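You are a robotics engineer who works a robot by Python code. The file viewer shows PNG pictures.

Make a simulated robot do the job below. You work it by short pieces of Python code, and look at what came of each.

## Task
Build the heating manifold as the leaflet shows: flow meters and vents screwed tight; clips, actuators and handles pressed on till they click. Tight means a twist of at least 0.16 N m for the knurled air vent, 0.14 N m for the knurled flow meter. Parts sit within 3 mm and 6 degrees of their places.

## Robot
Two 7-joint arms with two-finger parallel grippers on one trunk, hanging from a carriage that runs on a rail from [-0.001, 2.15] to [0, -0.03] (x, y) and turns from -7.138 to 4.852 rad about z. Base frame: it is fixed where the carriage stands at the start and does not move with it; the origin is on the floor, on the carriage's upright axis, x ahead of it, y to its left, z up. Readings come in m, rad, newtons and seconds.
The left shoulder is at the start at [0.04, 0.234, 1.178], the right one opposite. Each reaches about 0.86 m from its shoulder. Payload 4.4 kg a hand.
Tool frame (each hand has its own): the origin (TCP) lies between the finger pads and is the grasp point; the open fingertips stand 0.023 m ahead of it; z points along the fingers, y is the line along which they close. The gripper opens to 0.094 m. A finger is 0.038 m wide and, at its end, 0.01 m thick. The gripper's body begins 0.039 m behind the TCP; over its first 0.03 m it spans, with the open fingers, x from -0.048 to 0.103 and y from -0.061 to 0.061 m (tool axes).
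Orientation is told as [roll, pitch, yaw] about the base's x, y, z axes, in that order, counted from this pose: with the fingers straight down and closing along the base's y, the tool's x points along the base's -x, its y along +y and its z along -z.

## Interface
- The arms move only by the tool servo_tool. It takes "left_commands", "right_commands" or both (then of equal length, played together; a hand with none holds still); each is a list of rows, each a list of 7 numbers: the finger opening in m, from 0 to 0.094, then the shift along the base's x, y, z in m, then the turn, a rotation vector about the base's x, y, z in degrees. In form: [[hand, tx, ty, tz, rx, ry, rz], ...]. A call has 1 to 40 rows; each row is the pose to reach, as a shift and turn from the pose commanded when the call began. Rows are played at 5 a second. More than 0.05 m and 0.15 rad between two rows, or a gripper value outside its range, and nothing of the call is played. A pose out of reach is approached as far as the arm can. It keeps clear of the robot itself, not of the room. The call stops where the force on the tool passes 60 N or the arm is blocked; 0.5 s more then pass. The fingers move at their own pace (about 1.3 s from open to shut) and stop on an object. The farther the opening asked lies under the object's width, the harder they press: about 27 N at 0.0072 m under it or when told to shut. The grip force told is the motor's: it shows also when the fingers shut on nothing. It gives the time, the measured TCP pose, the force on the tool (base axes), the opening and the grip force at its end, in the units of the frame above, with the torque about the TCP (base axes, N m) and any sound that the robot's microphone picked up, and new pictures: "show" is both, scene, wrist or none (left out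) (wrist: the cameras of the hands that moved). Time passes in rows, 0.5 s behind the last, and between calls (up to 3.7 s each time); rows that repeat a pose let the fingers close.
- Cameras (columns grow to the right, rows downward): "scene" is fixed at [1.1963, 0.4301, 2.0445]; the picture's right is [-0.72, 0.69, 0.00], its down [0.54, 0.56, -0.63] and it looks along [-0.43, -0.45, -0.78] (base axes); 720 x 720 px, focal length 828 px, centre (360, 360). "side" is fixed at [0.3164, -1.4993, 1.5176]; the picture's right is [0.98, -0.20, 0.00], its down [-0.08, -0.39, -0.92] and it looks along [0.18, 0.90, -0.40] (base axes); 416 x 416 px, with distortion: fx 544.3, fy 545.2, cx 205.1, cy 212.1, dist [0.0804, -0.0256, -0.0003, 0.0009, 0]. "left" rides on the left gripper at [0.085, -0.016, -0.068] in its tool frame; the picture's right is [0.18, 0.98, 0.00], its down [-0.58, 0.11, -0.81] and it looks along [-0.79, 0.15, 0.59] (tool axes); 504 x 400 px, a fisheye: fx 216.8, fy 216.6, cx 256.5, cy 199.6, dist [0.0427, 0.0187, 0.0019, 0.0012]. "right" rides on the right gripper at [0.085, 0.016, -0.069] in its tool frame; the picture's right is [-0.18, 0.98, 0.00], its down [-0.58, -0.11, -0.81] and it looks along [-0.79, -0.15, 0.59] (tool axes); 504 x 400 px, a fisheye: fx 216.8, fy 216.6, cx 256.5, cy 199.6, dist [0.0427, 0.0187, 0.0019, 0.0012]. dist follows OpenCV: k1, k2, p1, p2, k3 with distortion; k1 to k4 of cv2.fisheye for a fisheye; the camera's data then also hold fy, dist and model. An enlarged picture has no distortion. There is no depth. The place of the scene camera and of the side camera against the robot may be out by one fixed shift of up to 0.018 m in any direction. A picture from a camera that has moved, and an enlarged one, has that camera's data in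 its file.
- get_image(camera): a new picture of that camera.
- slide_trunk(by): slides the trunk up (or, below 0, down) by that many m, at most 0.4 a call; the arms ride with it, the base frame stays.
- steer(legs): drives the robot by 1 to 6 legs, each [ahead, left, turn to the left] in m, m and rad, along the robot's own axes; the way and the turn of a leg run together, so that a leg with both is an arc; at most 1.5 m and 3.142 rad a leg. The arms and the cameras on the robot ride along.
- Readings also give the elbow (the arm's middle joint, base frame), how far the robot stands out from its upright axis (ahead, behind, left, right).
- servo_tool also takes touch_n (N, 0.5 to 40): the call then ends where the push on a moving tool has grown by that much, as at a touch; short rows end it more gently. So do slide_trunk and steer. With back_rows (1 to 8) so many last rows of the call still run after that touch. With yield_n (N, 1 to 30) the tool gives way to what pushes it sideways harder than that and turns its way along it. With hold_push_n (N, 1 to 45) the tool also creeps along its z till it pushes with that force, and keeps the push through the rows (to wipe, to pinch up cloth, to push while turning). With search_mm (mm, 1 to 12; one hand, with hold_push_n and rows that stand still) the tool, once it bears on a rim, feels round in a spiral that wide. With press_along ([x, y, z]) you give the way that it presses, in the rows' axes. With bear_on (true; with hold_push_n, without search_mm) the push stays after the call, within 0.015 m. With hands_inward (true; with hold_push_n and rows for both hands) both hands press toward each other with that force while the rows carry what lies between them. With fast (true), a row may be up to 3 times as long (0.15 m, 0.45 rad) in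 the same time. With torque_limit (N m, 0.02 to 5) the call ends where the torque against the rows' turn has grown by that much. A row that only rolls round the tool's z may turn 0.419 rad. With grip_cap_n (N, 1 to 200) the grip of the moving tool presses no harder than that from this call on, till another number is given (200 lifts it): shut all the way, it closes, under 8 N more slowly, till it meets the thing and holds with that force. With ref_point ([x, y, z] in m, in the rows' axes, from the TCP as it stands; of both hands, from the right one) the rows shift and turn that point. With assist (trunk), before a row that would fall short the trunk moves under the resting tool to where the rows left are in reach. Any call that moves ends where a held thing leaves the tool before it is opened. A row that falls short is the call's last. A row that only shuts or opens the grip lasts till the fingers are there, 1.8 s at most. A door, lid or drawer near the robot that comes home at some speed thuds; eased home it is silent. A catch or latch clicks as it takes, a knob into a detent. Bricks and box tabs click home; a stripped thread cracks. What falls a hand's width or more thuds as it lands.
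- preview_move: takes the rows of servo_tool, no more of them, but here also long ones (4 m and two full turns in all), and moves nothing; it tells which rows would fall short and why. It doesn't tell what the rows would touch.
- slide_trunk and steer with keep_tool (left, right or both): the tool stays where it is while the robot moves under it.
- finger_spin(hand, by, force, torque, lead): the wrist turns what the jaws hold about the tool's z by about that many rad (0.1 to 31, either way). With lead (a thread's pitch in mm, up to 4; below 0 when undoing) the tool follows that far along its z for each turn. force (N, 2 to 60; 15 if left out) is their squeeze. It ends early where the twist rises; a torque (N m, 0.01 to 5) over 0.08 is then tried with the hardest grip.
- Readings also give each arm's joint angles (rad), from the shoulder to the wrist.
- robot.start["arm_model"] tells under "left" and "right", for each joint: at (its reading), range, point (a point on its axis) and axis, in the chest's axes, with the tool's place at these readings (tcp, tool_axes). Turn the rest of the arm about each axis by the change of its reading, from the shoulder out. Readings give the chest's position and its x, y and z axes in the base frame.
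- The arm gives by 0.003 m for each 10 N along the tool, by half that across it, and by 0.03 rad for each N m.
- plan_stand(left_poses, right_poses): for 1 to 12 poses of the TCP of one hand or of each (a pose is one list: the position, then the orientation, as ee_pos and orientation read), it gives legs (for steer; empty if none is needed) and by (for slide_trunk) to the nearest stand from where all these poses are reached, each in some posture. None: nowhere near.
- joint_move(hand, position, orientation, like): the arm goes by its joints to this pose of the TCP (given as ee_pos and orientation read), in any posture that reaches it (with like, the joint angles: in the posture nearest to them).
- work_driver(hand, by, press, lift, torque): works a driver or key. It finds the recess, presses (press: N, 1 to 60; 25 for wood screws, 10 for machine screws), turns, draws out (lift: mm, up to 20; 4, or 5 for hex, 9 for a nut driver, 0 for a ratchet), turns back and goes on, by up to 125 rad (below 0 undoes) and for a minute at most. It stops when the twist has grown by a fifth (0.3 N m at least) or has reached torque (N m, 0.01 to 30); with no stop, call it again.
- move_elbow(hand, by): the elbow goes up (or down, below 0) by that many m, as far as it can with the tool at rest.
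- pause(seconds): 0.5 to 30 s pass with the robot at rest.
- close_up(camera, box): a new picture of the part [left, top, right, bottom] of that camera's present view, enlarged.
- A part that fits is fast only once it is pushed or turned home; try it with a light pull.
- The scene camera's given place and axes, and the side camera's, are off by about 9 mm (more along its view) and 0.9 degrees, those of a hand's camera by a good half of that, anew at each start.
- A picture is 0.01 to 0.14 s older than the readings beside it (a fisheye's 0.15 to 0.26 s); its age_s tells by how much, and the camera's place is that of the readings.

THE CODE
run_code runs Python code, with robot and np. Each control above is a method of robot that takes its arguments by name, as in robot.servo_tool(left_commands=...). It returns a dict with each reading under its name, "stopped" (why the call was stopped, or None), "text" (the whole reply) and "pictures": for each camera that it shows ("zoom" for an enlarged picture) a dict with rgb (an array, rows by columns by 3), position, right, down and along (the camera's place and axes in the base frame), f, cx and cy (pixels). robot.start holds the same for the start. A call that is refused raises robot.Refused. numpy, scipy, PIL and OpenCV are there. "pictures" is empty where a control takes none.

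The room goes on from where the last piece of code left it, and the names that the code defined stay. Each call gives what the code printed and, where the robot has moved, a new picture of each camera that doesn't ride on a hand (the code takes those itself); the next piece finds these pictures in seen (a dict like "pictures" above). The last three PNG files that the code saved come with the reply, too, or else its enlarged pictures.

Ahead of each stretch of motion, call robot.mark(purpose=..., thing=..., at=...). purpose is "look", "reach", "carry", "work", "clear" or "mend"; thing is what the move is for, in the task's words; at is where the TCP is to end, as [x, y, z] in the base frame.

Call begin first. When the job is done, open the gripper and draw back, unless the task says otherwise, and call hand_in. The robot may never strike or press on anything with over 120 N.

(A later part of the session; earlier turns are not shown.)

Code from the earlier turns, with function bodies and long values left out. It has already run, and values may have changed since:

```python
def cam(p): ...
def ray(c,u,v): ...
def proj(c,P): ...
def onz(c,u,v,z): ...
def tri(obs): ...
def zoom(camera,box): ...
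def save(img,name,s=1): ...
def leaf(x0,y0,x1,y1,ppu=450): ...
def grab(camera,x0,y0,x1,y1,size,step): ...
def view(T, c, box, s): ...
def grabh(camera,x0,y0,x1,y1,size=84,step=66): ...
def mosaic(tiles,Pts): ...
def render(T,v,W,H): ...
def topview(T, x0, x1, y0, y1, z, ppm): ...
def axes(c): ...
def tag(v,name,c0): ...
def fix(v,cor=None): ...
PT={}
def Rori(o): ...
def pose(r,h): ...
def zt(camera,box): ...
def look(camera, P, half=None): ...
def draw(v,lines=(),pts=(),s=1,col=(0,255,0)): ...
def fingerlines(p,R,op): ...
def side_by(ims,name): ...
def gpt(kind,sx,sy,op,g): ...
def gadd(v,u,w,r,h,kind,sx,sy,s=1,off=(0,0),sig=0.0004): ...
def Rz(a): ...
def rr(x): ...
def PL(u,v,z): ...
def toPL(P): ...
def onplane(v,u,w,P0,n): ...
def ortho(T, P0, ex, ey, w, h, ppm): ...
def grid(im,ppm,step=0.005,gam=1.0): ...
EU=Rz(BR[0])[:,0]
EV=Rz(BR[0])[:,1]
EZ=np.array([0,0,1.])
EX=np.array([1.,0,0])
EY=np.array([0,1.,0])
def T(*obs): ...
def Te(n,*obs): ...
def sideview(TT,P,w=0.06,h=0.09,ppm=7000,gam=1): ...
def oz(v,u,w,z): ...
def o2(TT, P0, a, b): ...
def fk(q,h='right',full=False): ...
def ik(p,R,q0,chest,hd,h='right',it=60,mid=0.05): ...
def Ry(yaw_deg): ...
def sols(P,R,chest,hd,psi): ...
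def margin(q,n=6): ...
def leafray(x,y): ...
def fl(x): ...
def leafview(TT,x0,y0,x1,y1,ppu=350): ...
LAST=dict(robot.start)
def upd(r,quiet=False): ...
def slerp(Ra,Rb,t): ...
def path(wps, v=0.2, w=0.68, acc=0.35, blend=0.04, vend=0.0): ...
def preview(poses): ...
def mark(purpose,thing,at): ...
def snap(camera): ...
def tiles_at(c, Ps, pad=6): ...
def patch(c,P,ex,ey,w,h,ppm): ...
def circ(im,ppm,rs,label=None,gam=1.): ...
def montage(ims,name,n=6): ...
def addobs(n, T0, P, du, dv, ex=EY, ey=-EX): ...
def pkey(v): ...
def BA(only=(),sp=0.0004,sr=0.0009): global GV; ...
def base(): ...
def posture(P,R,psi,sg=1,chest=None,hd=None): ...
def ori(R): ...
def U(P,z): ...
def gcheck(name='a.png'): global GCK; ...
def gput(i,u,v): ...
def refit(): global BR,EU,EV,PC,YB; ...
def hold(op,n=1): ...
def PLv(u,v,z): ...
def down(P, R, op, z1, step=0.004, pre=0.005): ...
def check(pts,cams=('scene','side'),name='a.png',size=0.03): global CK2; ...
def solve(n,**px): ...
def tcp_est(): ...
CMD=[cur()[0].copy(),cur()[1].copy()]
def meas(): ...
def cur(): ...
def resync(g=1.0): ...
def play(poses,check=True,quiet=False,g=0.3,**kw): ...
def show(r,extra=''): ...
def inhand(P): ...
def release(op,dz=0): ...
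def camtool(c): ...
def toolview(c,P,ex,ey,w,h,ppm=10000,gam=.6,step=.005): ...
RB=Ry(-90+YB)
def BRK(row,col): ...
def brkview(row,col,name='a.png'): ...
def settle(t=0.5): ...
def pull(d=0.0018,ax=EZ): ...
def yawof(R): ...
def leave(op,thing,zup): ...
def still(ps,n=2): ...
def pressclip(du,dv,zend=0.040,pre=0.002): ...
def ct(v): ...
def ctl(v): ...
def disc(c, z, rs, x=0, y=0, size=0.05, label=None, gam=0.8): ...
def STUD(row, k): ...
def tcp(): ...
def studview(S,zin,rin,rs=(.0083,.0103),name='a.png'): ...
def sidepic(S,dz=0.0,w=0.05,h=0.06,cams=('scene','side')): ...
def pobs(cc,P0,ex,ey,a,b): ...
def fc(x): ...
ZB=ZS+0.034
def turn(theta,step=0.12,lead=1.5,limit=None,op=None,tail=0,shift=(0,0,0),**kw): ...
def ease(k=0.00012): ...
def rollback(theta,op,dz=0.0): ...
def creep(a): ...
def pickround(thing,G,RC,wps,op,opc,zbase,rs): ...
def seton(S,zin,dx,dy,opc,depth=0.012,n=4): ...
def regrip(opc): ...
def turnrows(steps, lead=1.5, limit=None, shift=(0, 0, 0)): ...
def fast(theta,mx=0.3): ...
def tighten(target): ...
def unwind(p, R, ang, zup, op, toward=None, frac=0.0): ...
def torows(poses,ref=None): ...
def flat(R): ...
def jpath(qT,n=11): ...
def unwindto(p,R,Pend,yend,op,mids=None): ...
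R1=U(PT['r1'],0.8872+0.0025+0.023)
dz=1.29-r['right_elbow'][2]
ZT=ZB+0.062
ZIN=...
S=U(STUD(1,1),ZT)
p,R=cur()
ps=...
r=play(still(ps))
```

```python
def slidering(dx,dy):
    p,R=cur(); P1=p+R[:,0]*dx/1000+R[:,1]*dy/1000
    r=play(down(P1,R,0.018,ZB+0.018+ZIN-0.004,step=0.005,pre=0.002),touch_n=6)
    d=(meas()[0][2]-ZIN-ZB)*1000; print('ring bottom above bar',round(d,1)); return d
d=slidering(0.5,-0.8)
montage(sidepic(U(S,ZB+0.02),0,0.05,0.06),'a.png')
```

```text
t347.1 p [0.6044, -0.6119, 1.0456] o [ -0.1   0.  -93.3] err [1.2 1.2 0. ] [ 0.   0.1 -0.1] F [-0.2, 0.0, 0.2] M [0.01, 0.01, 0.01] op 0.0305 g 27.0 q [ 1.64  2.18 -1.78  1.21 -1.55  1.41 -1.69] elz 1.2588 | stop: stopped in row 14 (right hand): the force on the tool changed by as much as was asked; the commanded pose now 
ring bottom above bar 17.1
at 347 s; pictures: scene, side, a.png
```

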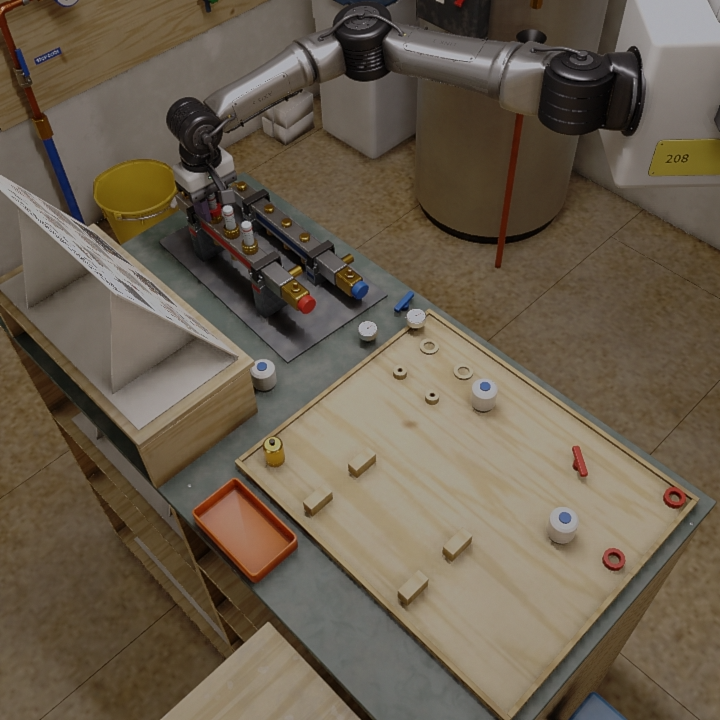

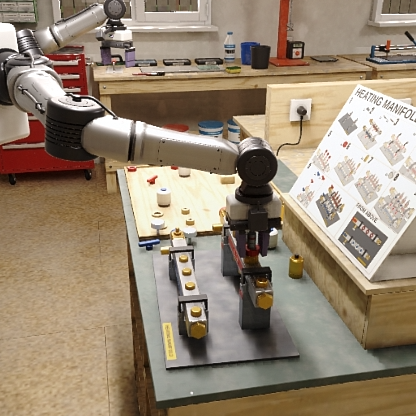

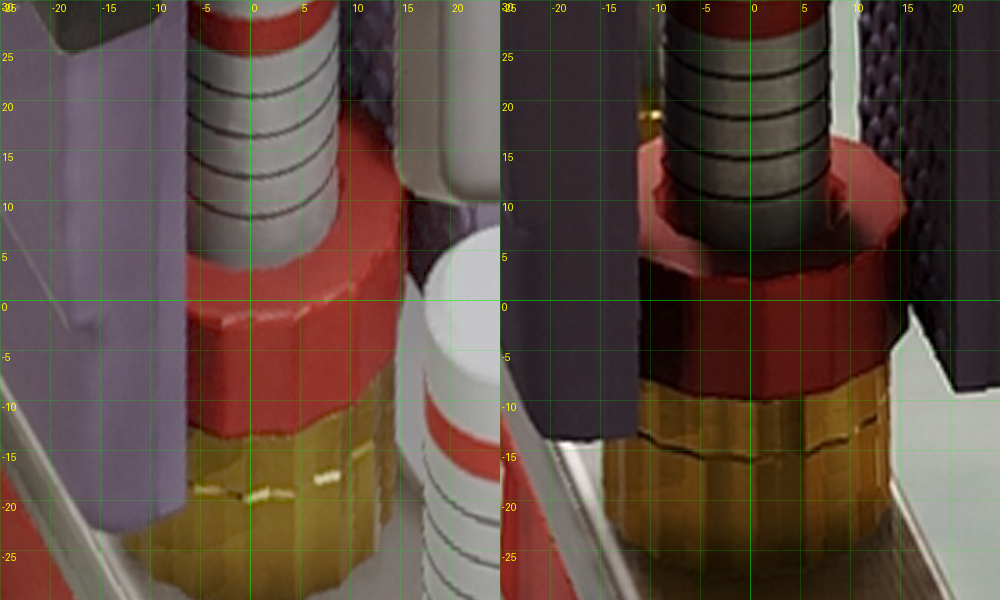

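```python
p,R=cur(); mark('work','ring',p)
r=play([(p-EZ*d,R,.018) for d in(0.002,0.004,0.004)],g=0,check=False)
r=play([(p-EZ*0.001,R,.018),(p+EZ*0.0015,R,.018),(p+EZ*0.0015,R,.018),(p+EZ*0.0015,R,.018)],g=0,check=False)
```

```text
t347.8 p [0.6045, -0.6119, 1.0456] o [ -0.1   0.1 -93.3] err [1.3 1.2 4. ] [ 0.1  0.1 -0.1] F [-4.1, 2.0, 12.3] M [0.06, 0.01, 0.01] op 0.0305 g 27.2 q [ 1.64  2.18 -1.78  1.21 -1.55  1.41 -1.69] elz 1.2582 | stop: 
t348.7 p [0.6037, -0.6132, 1.0456] o [ -0.1   0.  -93.3] err [ 0.5 -0.1 -1.5] [ 0.   0.1 -0.1] F [-0.3, 0.3, -0.2] M [0.01, 0.02, 0.01] op 0.0305 g 26.9 q [ 1.63  2.18 -1.78  1.21 -1.55  1.41 -1.69] elz 1.2582 | stop: 
    >> {'left_mean force': [-0.06, -0.43, -0.53], 'right_mean force': [-0.34, 0.22, 0.21]}
at 349 s; pictures: scene, side
```

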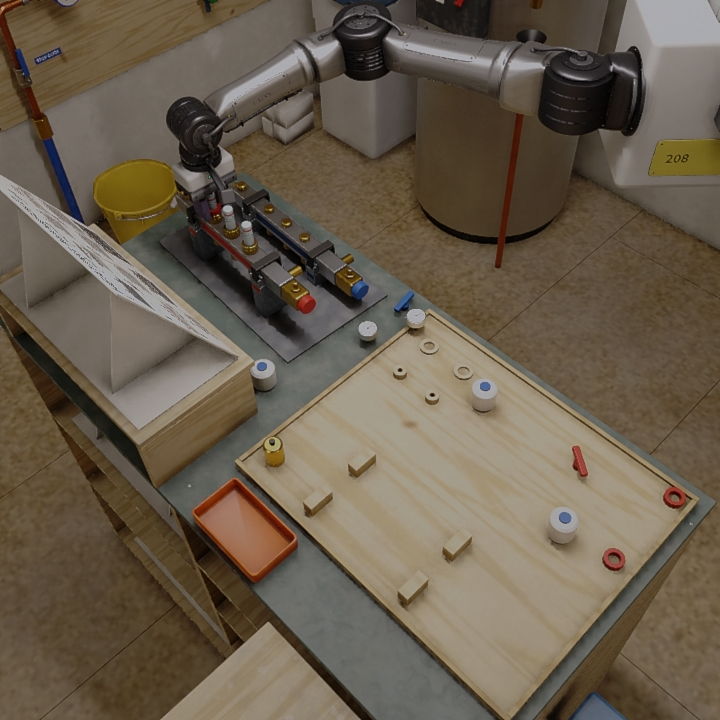

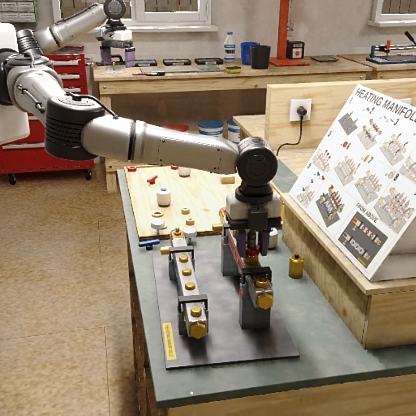

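```python
p,R=cur(); mark('clear','ring',U(p,1.115))
r=play([(p-EZ*0.0017,R,.018),(p-EZ*0.0017,R,.044)],g=0,check=False,quiet=True)
p,R=cur()
R2=U(PT['r2'],0.8872+0.0025+0.023); RC=Ry(-90); print(R2)
ZIN=pickround('ring',R2,RC,[(U(p,1.12),R,.046,.015),([0.59,-0.30,1.11],RC,.046,.1),([0.59,0.1,1.03],RC,.046,.1),(U(R2,0.99),RC,.046,.03)],.046,.018,0.8872,[.0155])
assert 0.028<LAST['right_opening']<0.033
S=U(STUD(1,2),ZT); p,R=cur()
mark('carry','ring',U(S,ZB+0.018+ZIN))
ps=path([(U(p,1.02),R,.018,.04),([0.58,-0.28,1.125],RB,.018,.1),(U(S,ZT+ZIN+0.035),RB,.018,.015),(S+EZ*(ZIN+0.018)+EV*0.001,RB,.018)])
r=play(still(ps)); studview(S,ZIN-0.012,[.0155,.0093],rs=(.006,.0083))
```

```text
[0.59025099 0.28106942 0.9127    ]
t357.1 p [0.5907, 0.2823, 0.9133] o [ -0.1   0.2 -89.9] err [0.4 1.2 0.6] [0.2 0.1 0.1] F [0.3, 0.3, 1.2] M [0.02, -0.01, -0.02] op 0.0302 g 26.8 q [ 1.28  0.47 -1.66  1.11 -1.71  1.26 -0.1 ] elz 1.1752 | stop: 
    >> {'left_mean force': [-0.22, 0.32, 0.26], 'right_mean force': [0.25, -0.17, -0.07]}
zin 25.8 elbow [0.5259, -0.0235, 1.1752]
t363.2 p [0.6059, -0.5583, 1.1079] o [ -0.2  -0.1 -93.1] err [-0.3 -0.2 -1.1] [-0.   0.2  0.1] F [0.7, -0.5, 0.1] M [0.02, 0.01, 0.03] op 0.0302 g 26.8 q [ 1.57  2.22 -1.59  1.43 -1.57  1.56 -1.51] elz 1.2762 | stop: 
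    >> {'left_mean force': [0.2, -0.18, -0.2], 'right_mean force': [-0.08, 0.2, -0.24]}
tcp [  59.8   -9.5 1108.6] target [  60.   -10.4 1065.1] dz 43.5
scene right is (u,v) -0.88 0.47
side right is (u,v) 0.97 -0.23
at 363 s; pictures: scene, side, b.png, a.png
```

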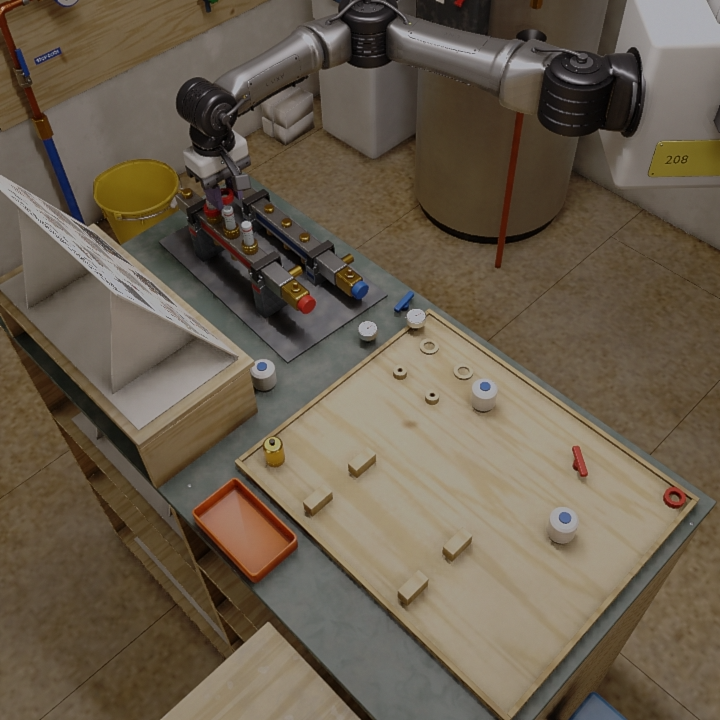

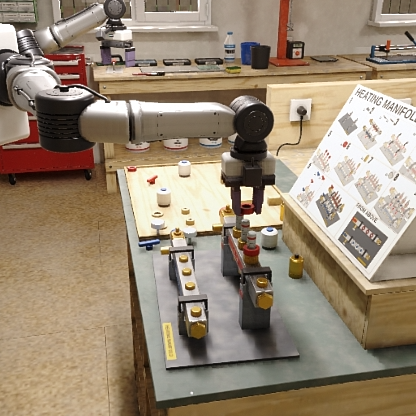

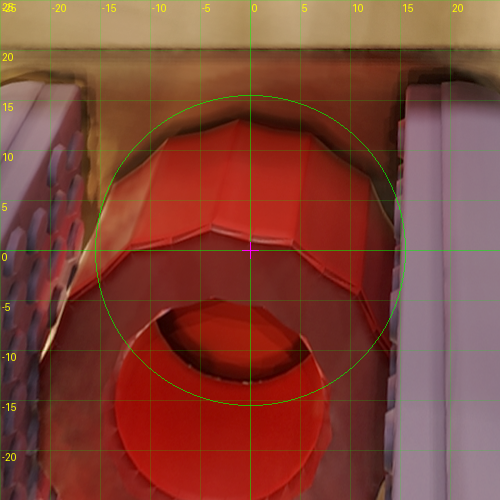

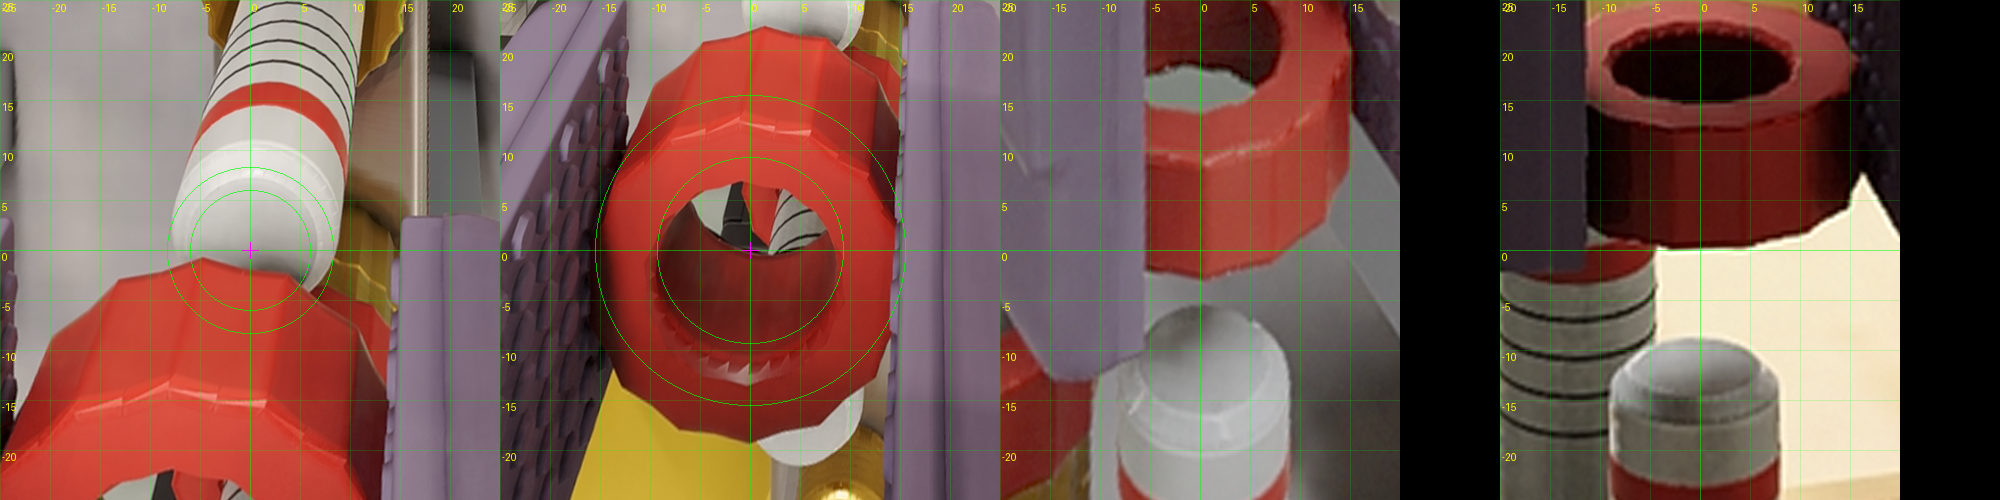

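```python
d=slidering(1.7,0.2); assert 15.5<d<20
cs=snap('scene'); cd=snap('side'); P=PT['r3']
a=grid(patch(cs,U(P,0.8945),EY,-EX,0.08,0.08,9000)[0],9000,gam=.7)
b=grid(patch(cd,U(P,0.8945),EX,EZ,0.08,0.05,9000)[0],9000)
side_by([a,b],'a.png'); print(P)
```

```text
t366.7 p [0.6069, -0.5566, 1.0456] o [ -0.1  -0.1 -93.1] err [ 0.5 -0.1  0. ] [-0.  0.  0.] F [0.5, 0.3, 0.5] M [0.04, 0.01, -0.02] op 0.0302 g 27.3 q [ 1.61  2.21 -1.76  1.42 -1.57  1.42 -1.51] elz 1.2596 | stop: stopped in row 14 (right hand): the force on the tool changed by as much as was asked; the commanded pose now 
ring bottom above bar 16.6
[0.44134909 0.28733473 0.89946638]
at 367 s; pictures: scene, side, a.png
```

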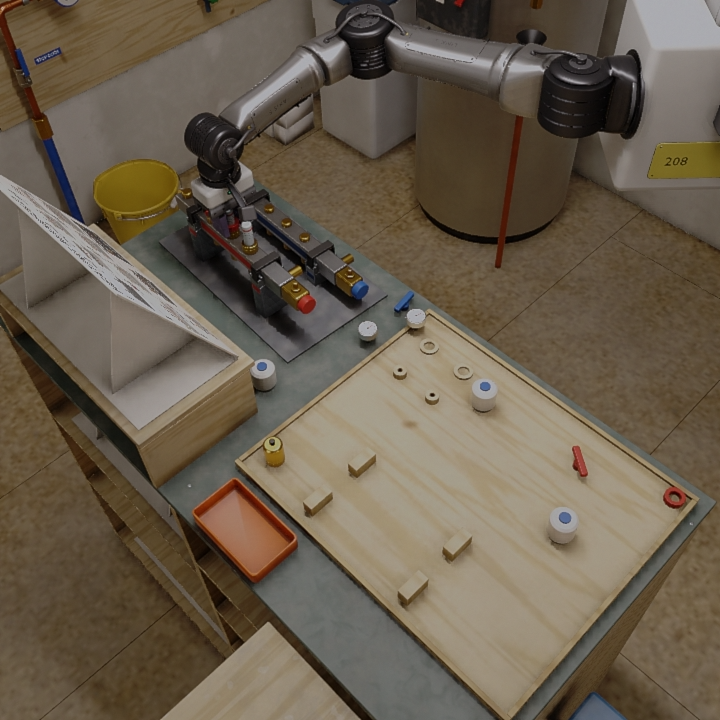

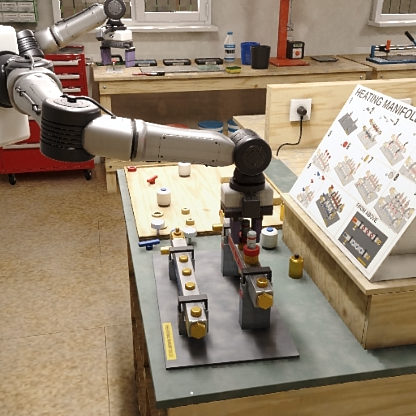

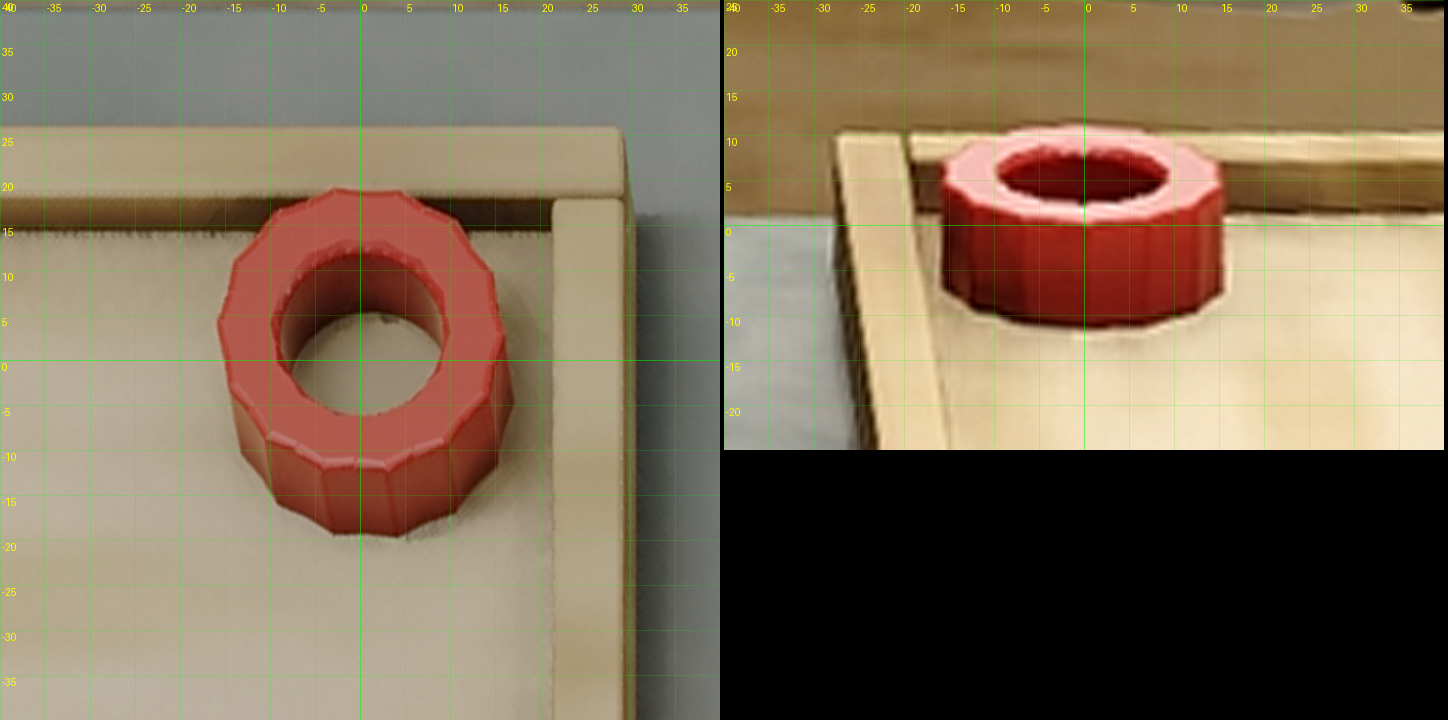

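```python
p,R=leave(0.044,'ring',1.12)
R3=U(PT['r3']+[0,0.0003,0],0.9165); RC=Ry(-90)
mark('reach','ring',R3)
ps=path([(U(p,1.12),R,.046,.015),([0.58,-0.28,1.11],RC,.046,.1),([0.52,0.1,1.02],RC,.046,.1),(U(R3,0.98),RC,.046,.025),(U(R3,0.926),RC,.046)])
r=play(ps); print(r['right_elbow'])
p,R=cur(); r=play(down(p,R,.046,0.9145,step=0.003,pre=0.003),touch_n=3)
p,R=cur(); r=play([(p+EZ*0.0004,R,.018)]*2,g=0,check=False)
c,p=tcp(); ZIN=p[2]-0.8872; print(ZIN); save(disc(c,ZIN,[.0155]),'b.png')
assert 0.028<LAST['right_opening']<0.033
S=U(STUD(1,3),ZT); p,R=cur()
mark('carry','ring',U(S,ZB+0.018+ZIN))
ps=path([(U(p,1.0),R,.018,.03),([0.53,0.05,1.06],R,.018,.1),([0.58,-0.28,1.13],RB,.018,.1),(U(S,ZT+ZIN+0.035),RB,.018,.015),(S+EZ*(ZIN+0.018)+EV*0.0012,RB,.018)])
r=play(still(ps)); studview(S,ZIN-0.012,[.0155,.0093],rs=(.006,.0083))
```

```text
t373.9 p [0.4425, 0.2876, 0.9271] o [ -0.1   0.2 -90.1] err [ 1.2 -0.   1.1] [ 0.2  0.1 -0.1] F [0.5, 0.0, -0.2] M [0.02, 0.06, -0.02] op 0.046 g 0.1 q [ 1.31  0.45 -1.7   1.55 -1.81  1.32  0.38] elz 1.1743 | stop: 
[0.5276, -0.0174, 1.1743]
t375.3 p [0.4418, 0.2879, 0.9188] o [ -0.1   0.2 -90.1] err [0.1 0.3 0. ] [ 0.1  0.1 -0.1] F [-0.8, -0.5, -0.3] M [-0.02, 0.02, 0.0] op 0.046 g 0.1 q [ 1.29  0.44 -1.7   1.54 -1.82  1.31  0.37] elz 1.1698 | stop: stopped in row 4 (right hand): the force on the tool changed by as much as was asked; the commanded pose now l
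t376.3 p [0.442, 0.2852, 0.9197] o [ -0.1   0.2 -90.1] err [ 0.3 -2.4  0.5] [ 0.1  0.1 -0.1] F [0.9, -0.2, -0.1] M [0.01, -0.03, 0.01] op 0.0302 g 27.1 q [ 1.29  0.44 -1.7   1.54 -1.82  1.31  0.37] elz 1.1718 | stop: 
0.03232835241922949
t382.2 p [0.609, -0.5039, 1.1174] o [  0.1   0.1 -93.3] err [-0.3 -0.9  1.9] [ 0.1 -0.1 -0.2] F [-0.8, -0.3, 0.4] M [-0.02, 0.02, -0.02] op 0.0301 g 27.0 q [ 1.57  2.22 -1.54  1.59 -1.57  1.6  -1.34] elz 1.267 | stop: 
    >> {'left_mean force': [-0.24, 0.32, -0.48], 'right_mean force': [0.06, -0.26, -0.19]}
tcp [  59.8   45.5 1116.5] target [  60.    44.6 1065.1] dz 51.4
scene right is (u,v) -0.87 0.49
side right is (u,v) 0.98 -0.22
at 382 s; pictures: scene, side, b.png, a.png
```

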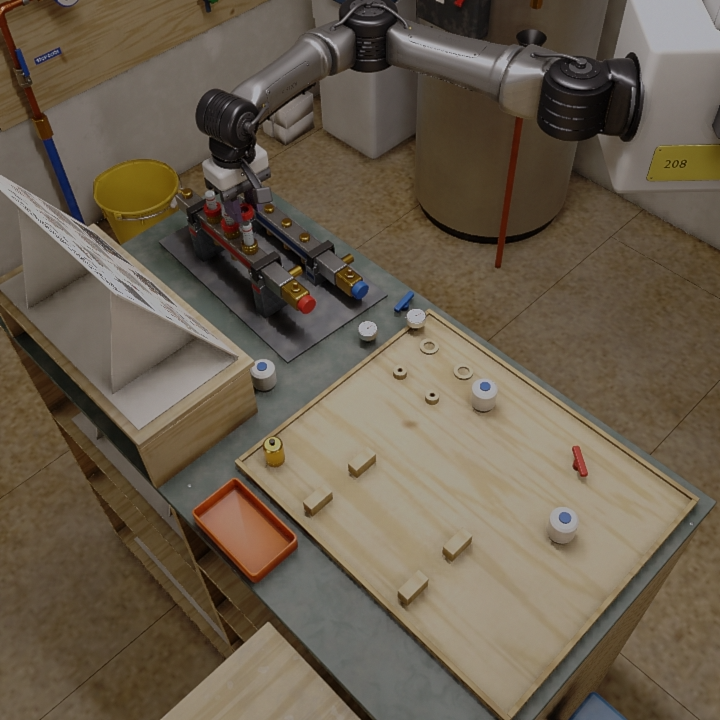

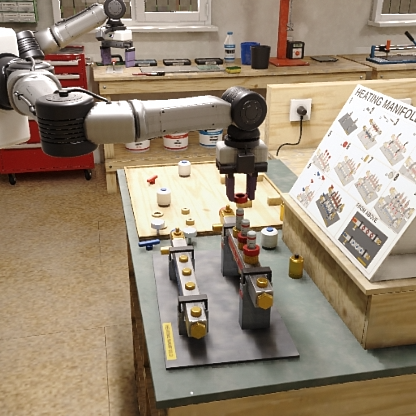

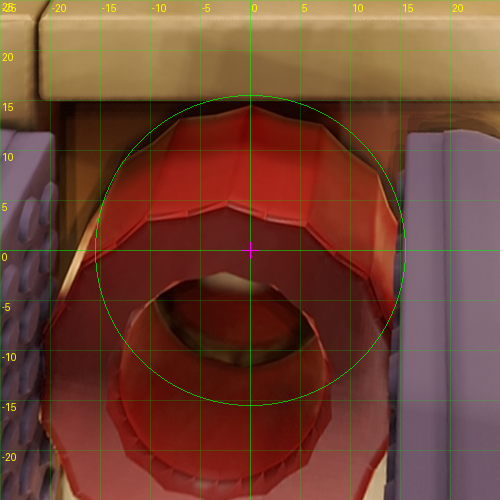

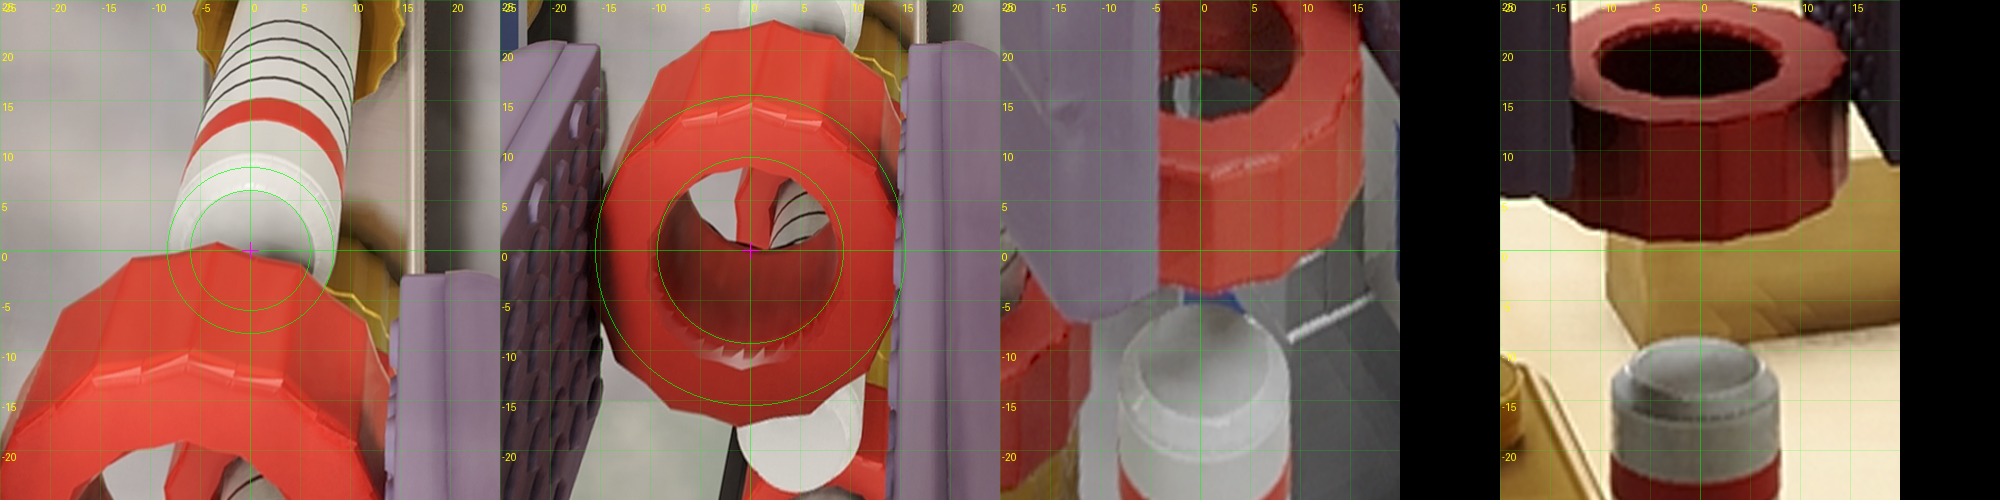

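```python
import inspect
print(cur(), meas())
print(PT)
```

```text
(array([ 0.60919253, -0.50325727,  1.11604364]), array([[ 0.05603366,  0.99842869,  0.00061615],
       [ 0.99842884, -0.05603384,  0.00026525],
       [ 0.00029936,  0.00060032, -0.99999977]])) (array([ 0.609 , -0.5039,  1.1174]), array([[ 0.05817079,  0.99830453,  0.00205478],
       [ 0.99830615, -0.0581727 ,  0.00088196],
       [ 0.001     ,  0.002     , -0.9999975 ]]))
{'gA': array([ 0.54163938, -0.27766357,  0.91727018]), 'gB': array([ 0.46586864, -0.23109378,  0.92621573]), 'aA': array([ 0.7341795 , -0.33795293,  0.93050965]), 'aB': array([ 0.50827332, -0.03768215,  0.93910086]), 'aC': array([0.60950827, 0.19892924, 0.9392027 ]), 'h1': array([ 0.56022413, -0.18016733,  0.90117817]), 'h2': array([ 0.56024299, -0.10502948,  0.9011248 ]), 'r1': array([0.58025341, 0.07950599, 0.89937858]), 'r2': array([0.59025099, 0.28106942, 0.8993448 ]), 'r3': array([0.44134909, 0.28733473, 0.89946638]), 'b0': array([ 0.73524606, -0.1399885 ,  0.95776629]), 'b1': array([ 0.73528474, -0.05003878,  0.95648588]), 'b2': array([0.73518624, 0.00486375, 0.95645602]), 'b3': array([0.73524407, 0.06009343, 0.95649271]), 'f0': array([ 0.83009816, -0.1409511 ,  0.95768606]), 'f1': array([ 0.83046678, -0.05020626,  0.9577891 ]), 'f2': array([0.83036727, 0.00465404, 0.95777379]), 'f3': array([0.83049274, 0.05977621, 0.95787349]), 'bs': array([0.73563273, 0.19035316, 0.96390293]), 'fs': array([0.8309232 , 0.19081894, 0.96413373]), 'P1': array([ 0.43871034, -0.32877315,  0.88608114]), 'P2': array([ 0.67808404, -0.34193781,  0.8866076 ]), 'P3': array([ 0.65529112, -0.76169425,  0.88657016]), 'P4': array([ 0.41545796, -0.74909934,  0.88659945]), 'Y1': array([ 0.42617794, -0.6198105 ,  0.8870967 ]), 'Y2': array([ 0.44232041, -0.62020186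,  0.88707174]), 'Y3': array([ 0.41999448, -0.72990148,  0.88714495]), 'Y4': array([ 0.43616717, -0.73070943,  0.88712443]), 'vA': array([ 0.75068428, -0.48370296,  0.93403382]), 'vB': array([ 0.82489788, -0.2046357 ,  0.94283001]), 'm1': array([ 0.60822253, -0.01129084,  0.9495326 ]), 'm2': array([0.6340178 , 0.12426809, 0.9496769 ]), 'm3': array([0.50011092, 0.02905284, 0.94936789])}
at 382 s; pictures: none, as the robot has not moved
```

```python
p,R=cur(); mark('carry','ring',U(p,ZB+0.018+ZIN))
d=slidering(-0.4,0.6)
```

```text
t384.1 p [0.6106, -0.5028, 1.0929] o [  0.1   0.1 -93.3] err [0.8 0.9 0. ] [ 0.  -0.1 -0.1] F [-0.1, 0.3, 0.7] M [-0.03, 0.02, -0.02] op 0.0301 g 27.2 q [ 1.6   2.21 -1.61  1.59 -1.58  1.55 -1.34] elz 1.2626 | stop: stopped in row 7 (right hand): the force on the tool changed by as much as was asked; the commanded pose now l
ring bottom above bar 57.4
at 384 s; pictures: scene, side
```

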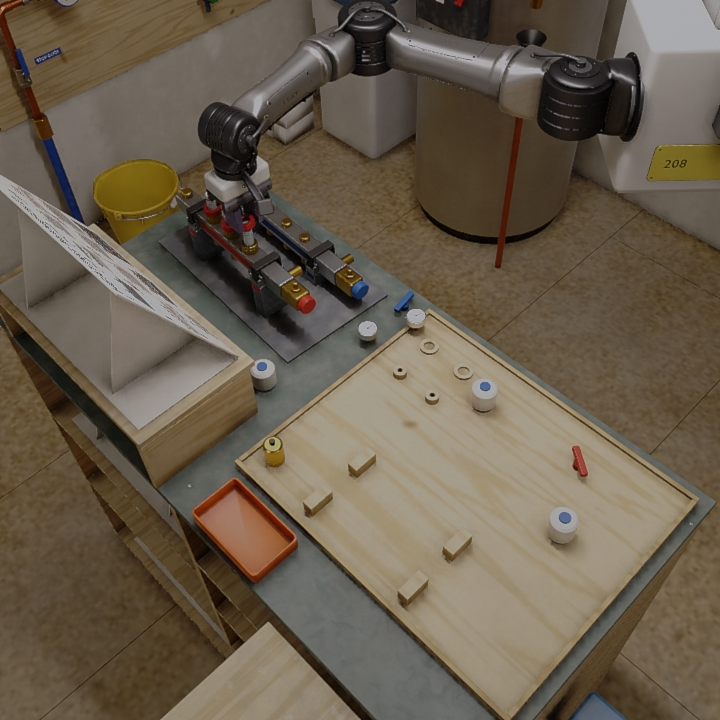

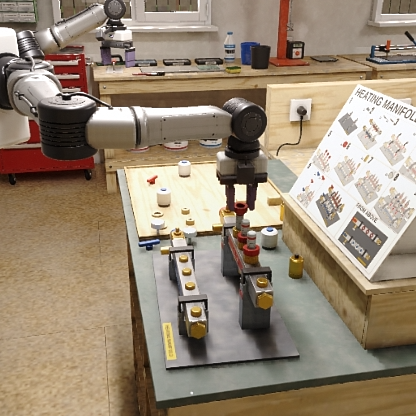

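```python
print(LAST['text'][:600])
S=U(STUD(1,3),ZT); c,p=tcp()
ims=[disc(c,ZIN-0.012,[.0103,.016]),toolview(c,[0.0,0,0.03],[0,1,0],[0,0,-1],0.06,0.05)]+sidepic(S,0.0,0.06,0.06)
montage(ims,'a.png',2); print(toPL(S)*1000,toPL(p)*1000)
```

```text
time: 384.1
left_ee_pos: [0.4263, 0.4477, 1.238]
left_orientation: [-0.001, -0.001, 0.795]
left_force: [-0.4, -0.5, -0.7]
left_wrist_torque: [0.03, -0.01, -0.01]
left_opening: 0.0939
left_grip_force: 0.1
left_joint angles: [1.532, 0.068, -1.005, 1.0, 1.208, -2.014, 0.838]
left_elbow: [0.1247, 0.4322, 1.2716]
right_ee_pos: [0.6106, -0.5028, 1.0929]
right_orientation: [0.002, 0.001, -1.628]
right_force: [-0.1, 0.3, 0.7]
right_wrist_torque: [-0.03, 0.02, -0.02]
right_opening: 0.0301
right_grip_force: 27.2
right_joint angles: [1.595, 2.211, -1.611, 1.59, -1.585, 1.548, -1.342]
right_elbow: [0.2827
[  59.95768194   44.56860257 1065.13398592] [  60.61081805   45.45268915 1093.07349327]
at 384 s; pictures: a.png
```

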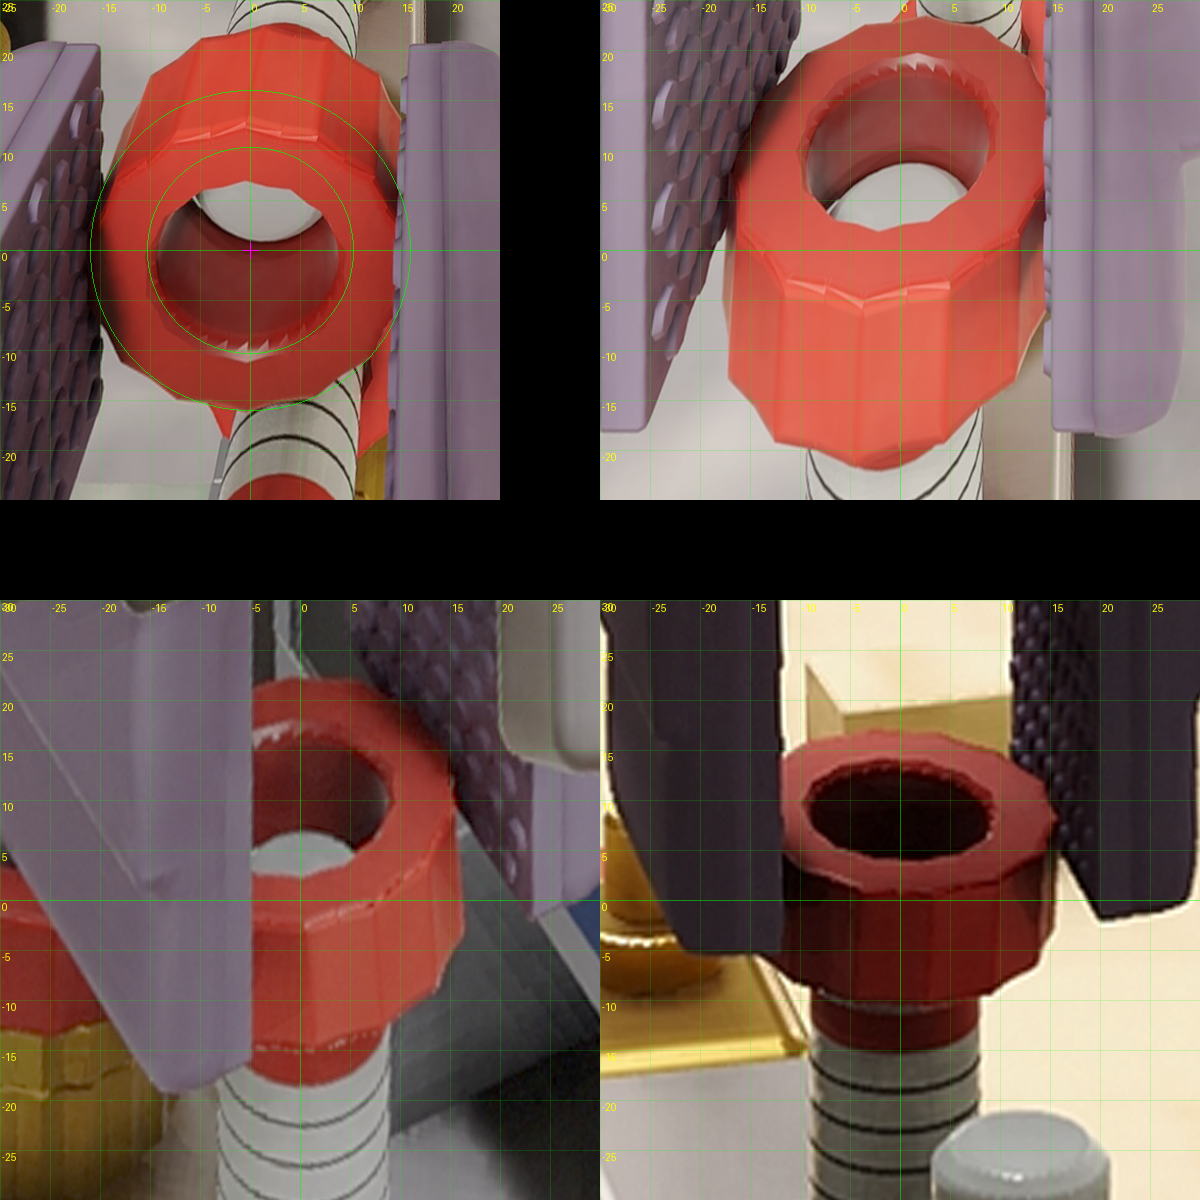

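```python
p,R=cur(); print(toPL(p)*1000, LAST['stopped'])
P1=p+EV*0.0009
ps=[(P1,R,0.018),(P1-EZ*0.002,R,0.018)]+[(U(P1,z),R,0.018) for z in list(np.arange(p[2]-0.006,ZB+0.014+ZIN,-0.005))+[ZB+0.014+ZIN]]
r=play(ps,touch_n=6); print('ring bottom above bar',(meas()[0][2]-ZIN-ZB)*1000)
```

```text
[  60.49010752   45.08846742 1092.9       ] stopped in row 7 (right hand): the force on the tool changed by as much as was asked; the commanded pose now lies on the row's line, as far along as the tool got
t385.9 p [0.61, -0.5027, 1.0822] o [  0.1   0.1 -93.3] err [0.2 0.1 0. ] [ 0.  -0.1 -0.1] F [0.2, 0.3, -0.6] M [-0.02, 0.04, -0.02] op 0.0301 g 26.6 q [ 1.59  2.21 -1.64  1.59 -1.58  1.52 -1.34] elz 1.2629 | stop: stopped in row 6 (right hand): the force on the tool changed by as much as was asked; the commanded pose now l
ring bottom above bar 46.7376616590014
at 386 s; pictures: scene, side
```

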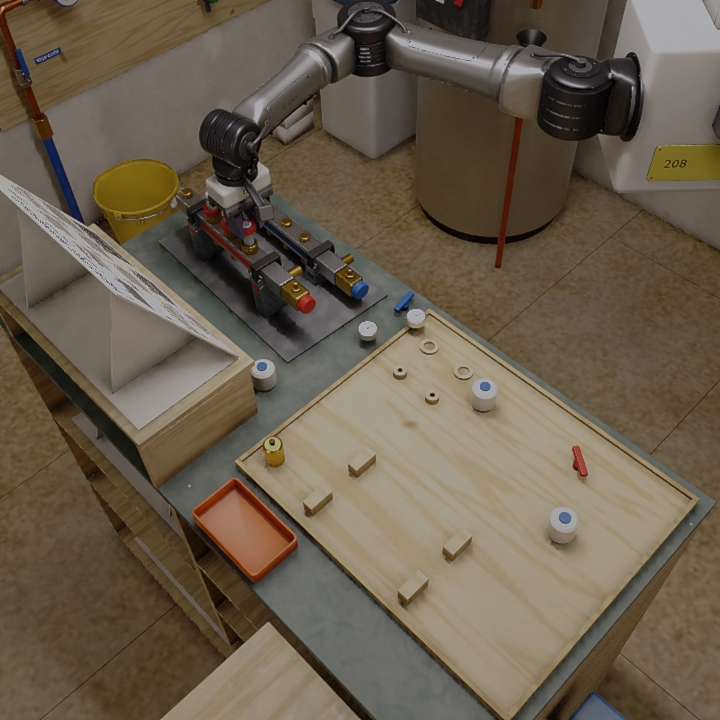

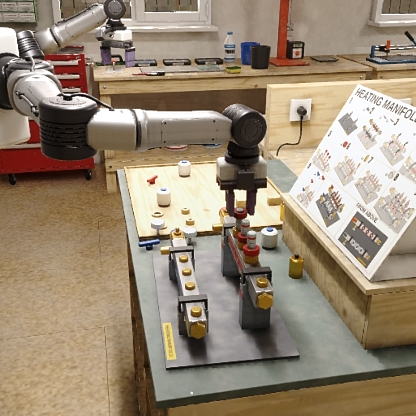

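```python
c,p=tcp()
ims=[disc(c,ZIN-0.012,[.0093,.016]),toolview(c,[0.0,0,0.03],[0,1,0],[0,0,-1],0.06,0.05)]+sidepic(S,-0.01,0.06,0.06)
montage(ims,'a.png',2); print(toPL(S)*1000,toPL(p)*1000,toPL(cur()[0])*1000)
```

```text
[  59.95768194   44.56860257 1065.13398592] [  60.62983498   46.03035923 1081.94966214] [  60.49010752   45.98846742 1082.2       ]
at 386 s; pictures: a.png
```

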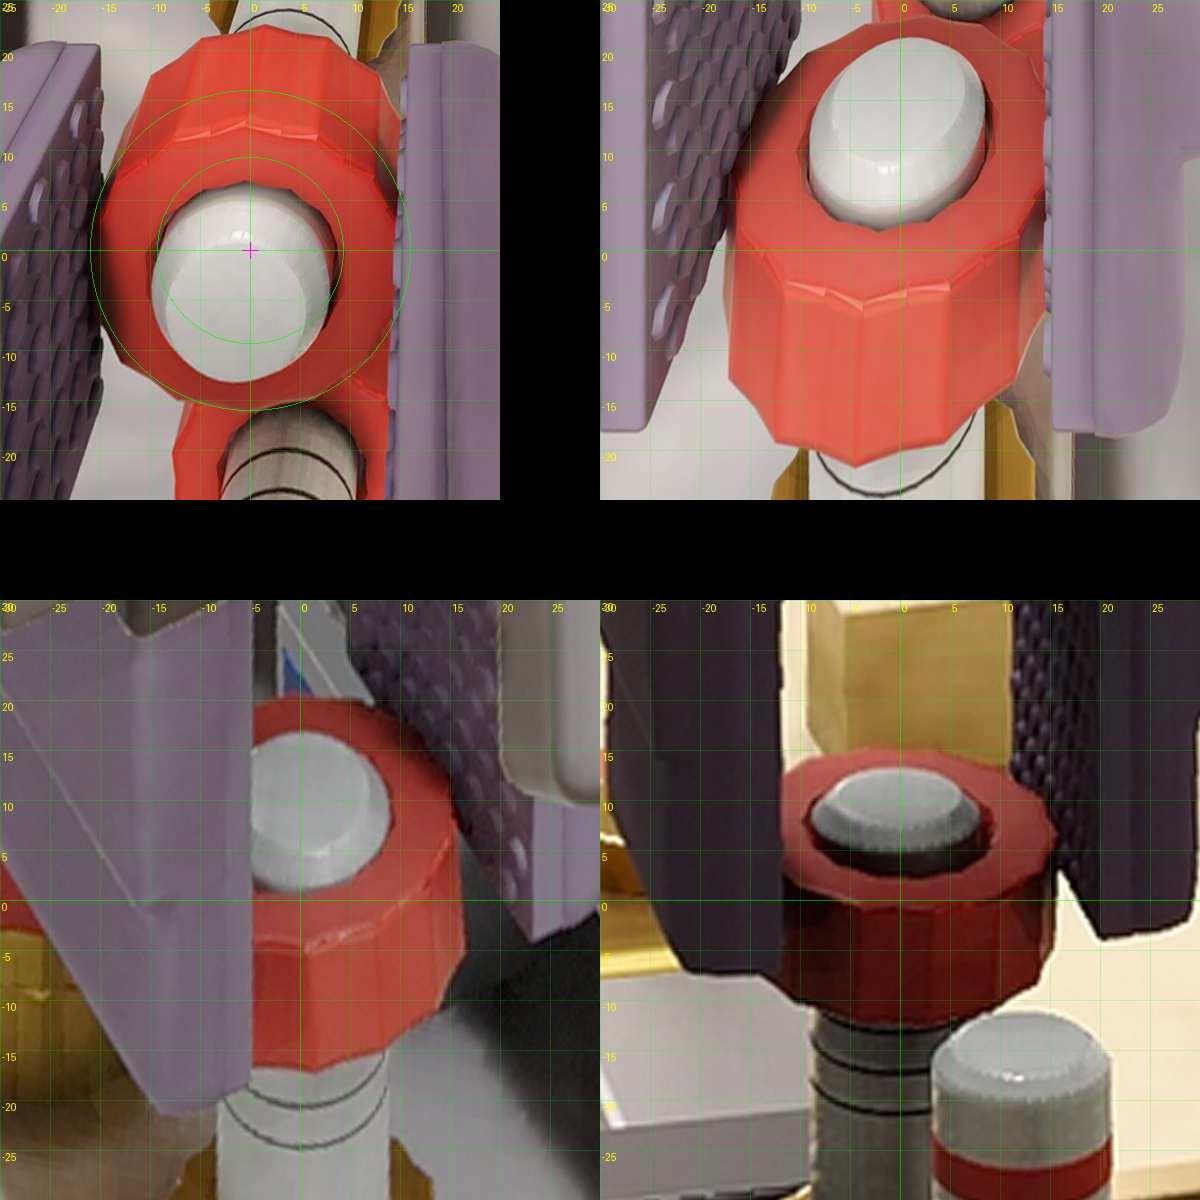

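```python
p,R=cur(); P1=p-EV*0.0002
ps=[(U(P1,z),R,0.018) for z in list(np.arange(p[2]-0.003,ZB+0.015+ZIN,-0.005))+[ZB+0.015+ZIN]]
r=play(ps,touch_n=13); print('ring bottom above bar',(meas()[0][2]-ZIN-ZB)*1000)
c,p=tcp()
ims=[disc(c,ZIN-0.012,[.0093,.016]),toolview(c,[0.0,0,0.03],[0,1,0],[0,0,-1],0.06,0.05)]+sidepic(S,-0.035,0.06,0.06)
montage(ims,'a.png',2)
```

```text
t387.6 p [0.6095, -0.5025, 1.0515] o [  0.1   0.1 -93.3] err [-0.3  0.5  1. ] [ 0.  -0.1 -0.1] F [-3.8, 2.4, 7.8] M [-0.01, 0.09, -0.03] op 0.0301 g 27.4 q [ 1.6   2.2  -1.73  1.58 -1.59  1.44 -1.34] elz 1.2574 | stop: 
ring bottom above bar 16.037661659001444
at 388 s; pictures: scene, side, a.png
```

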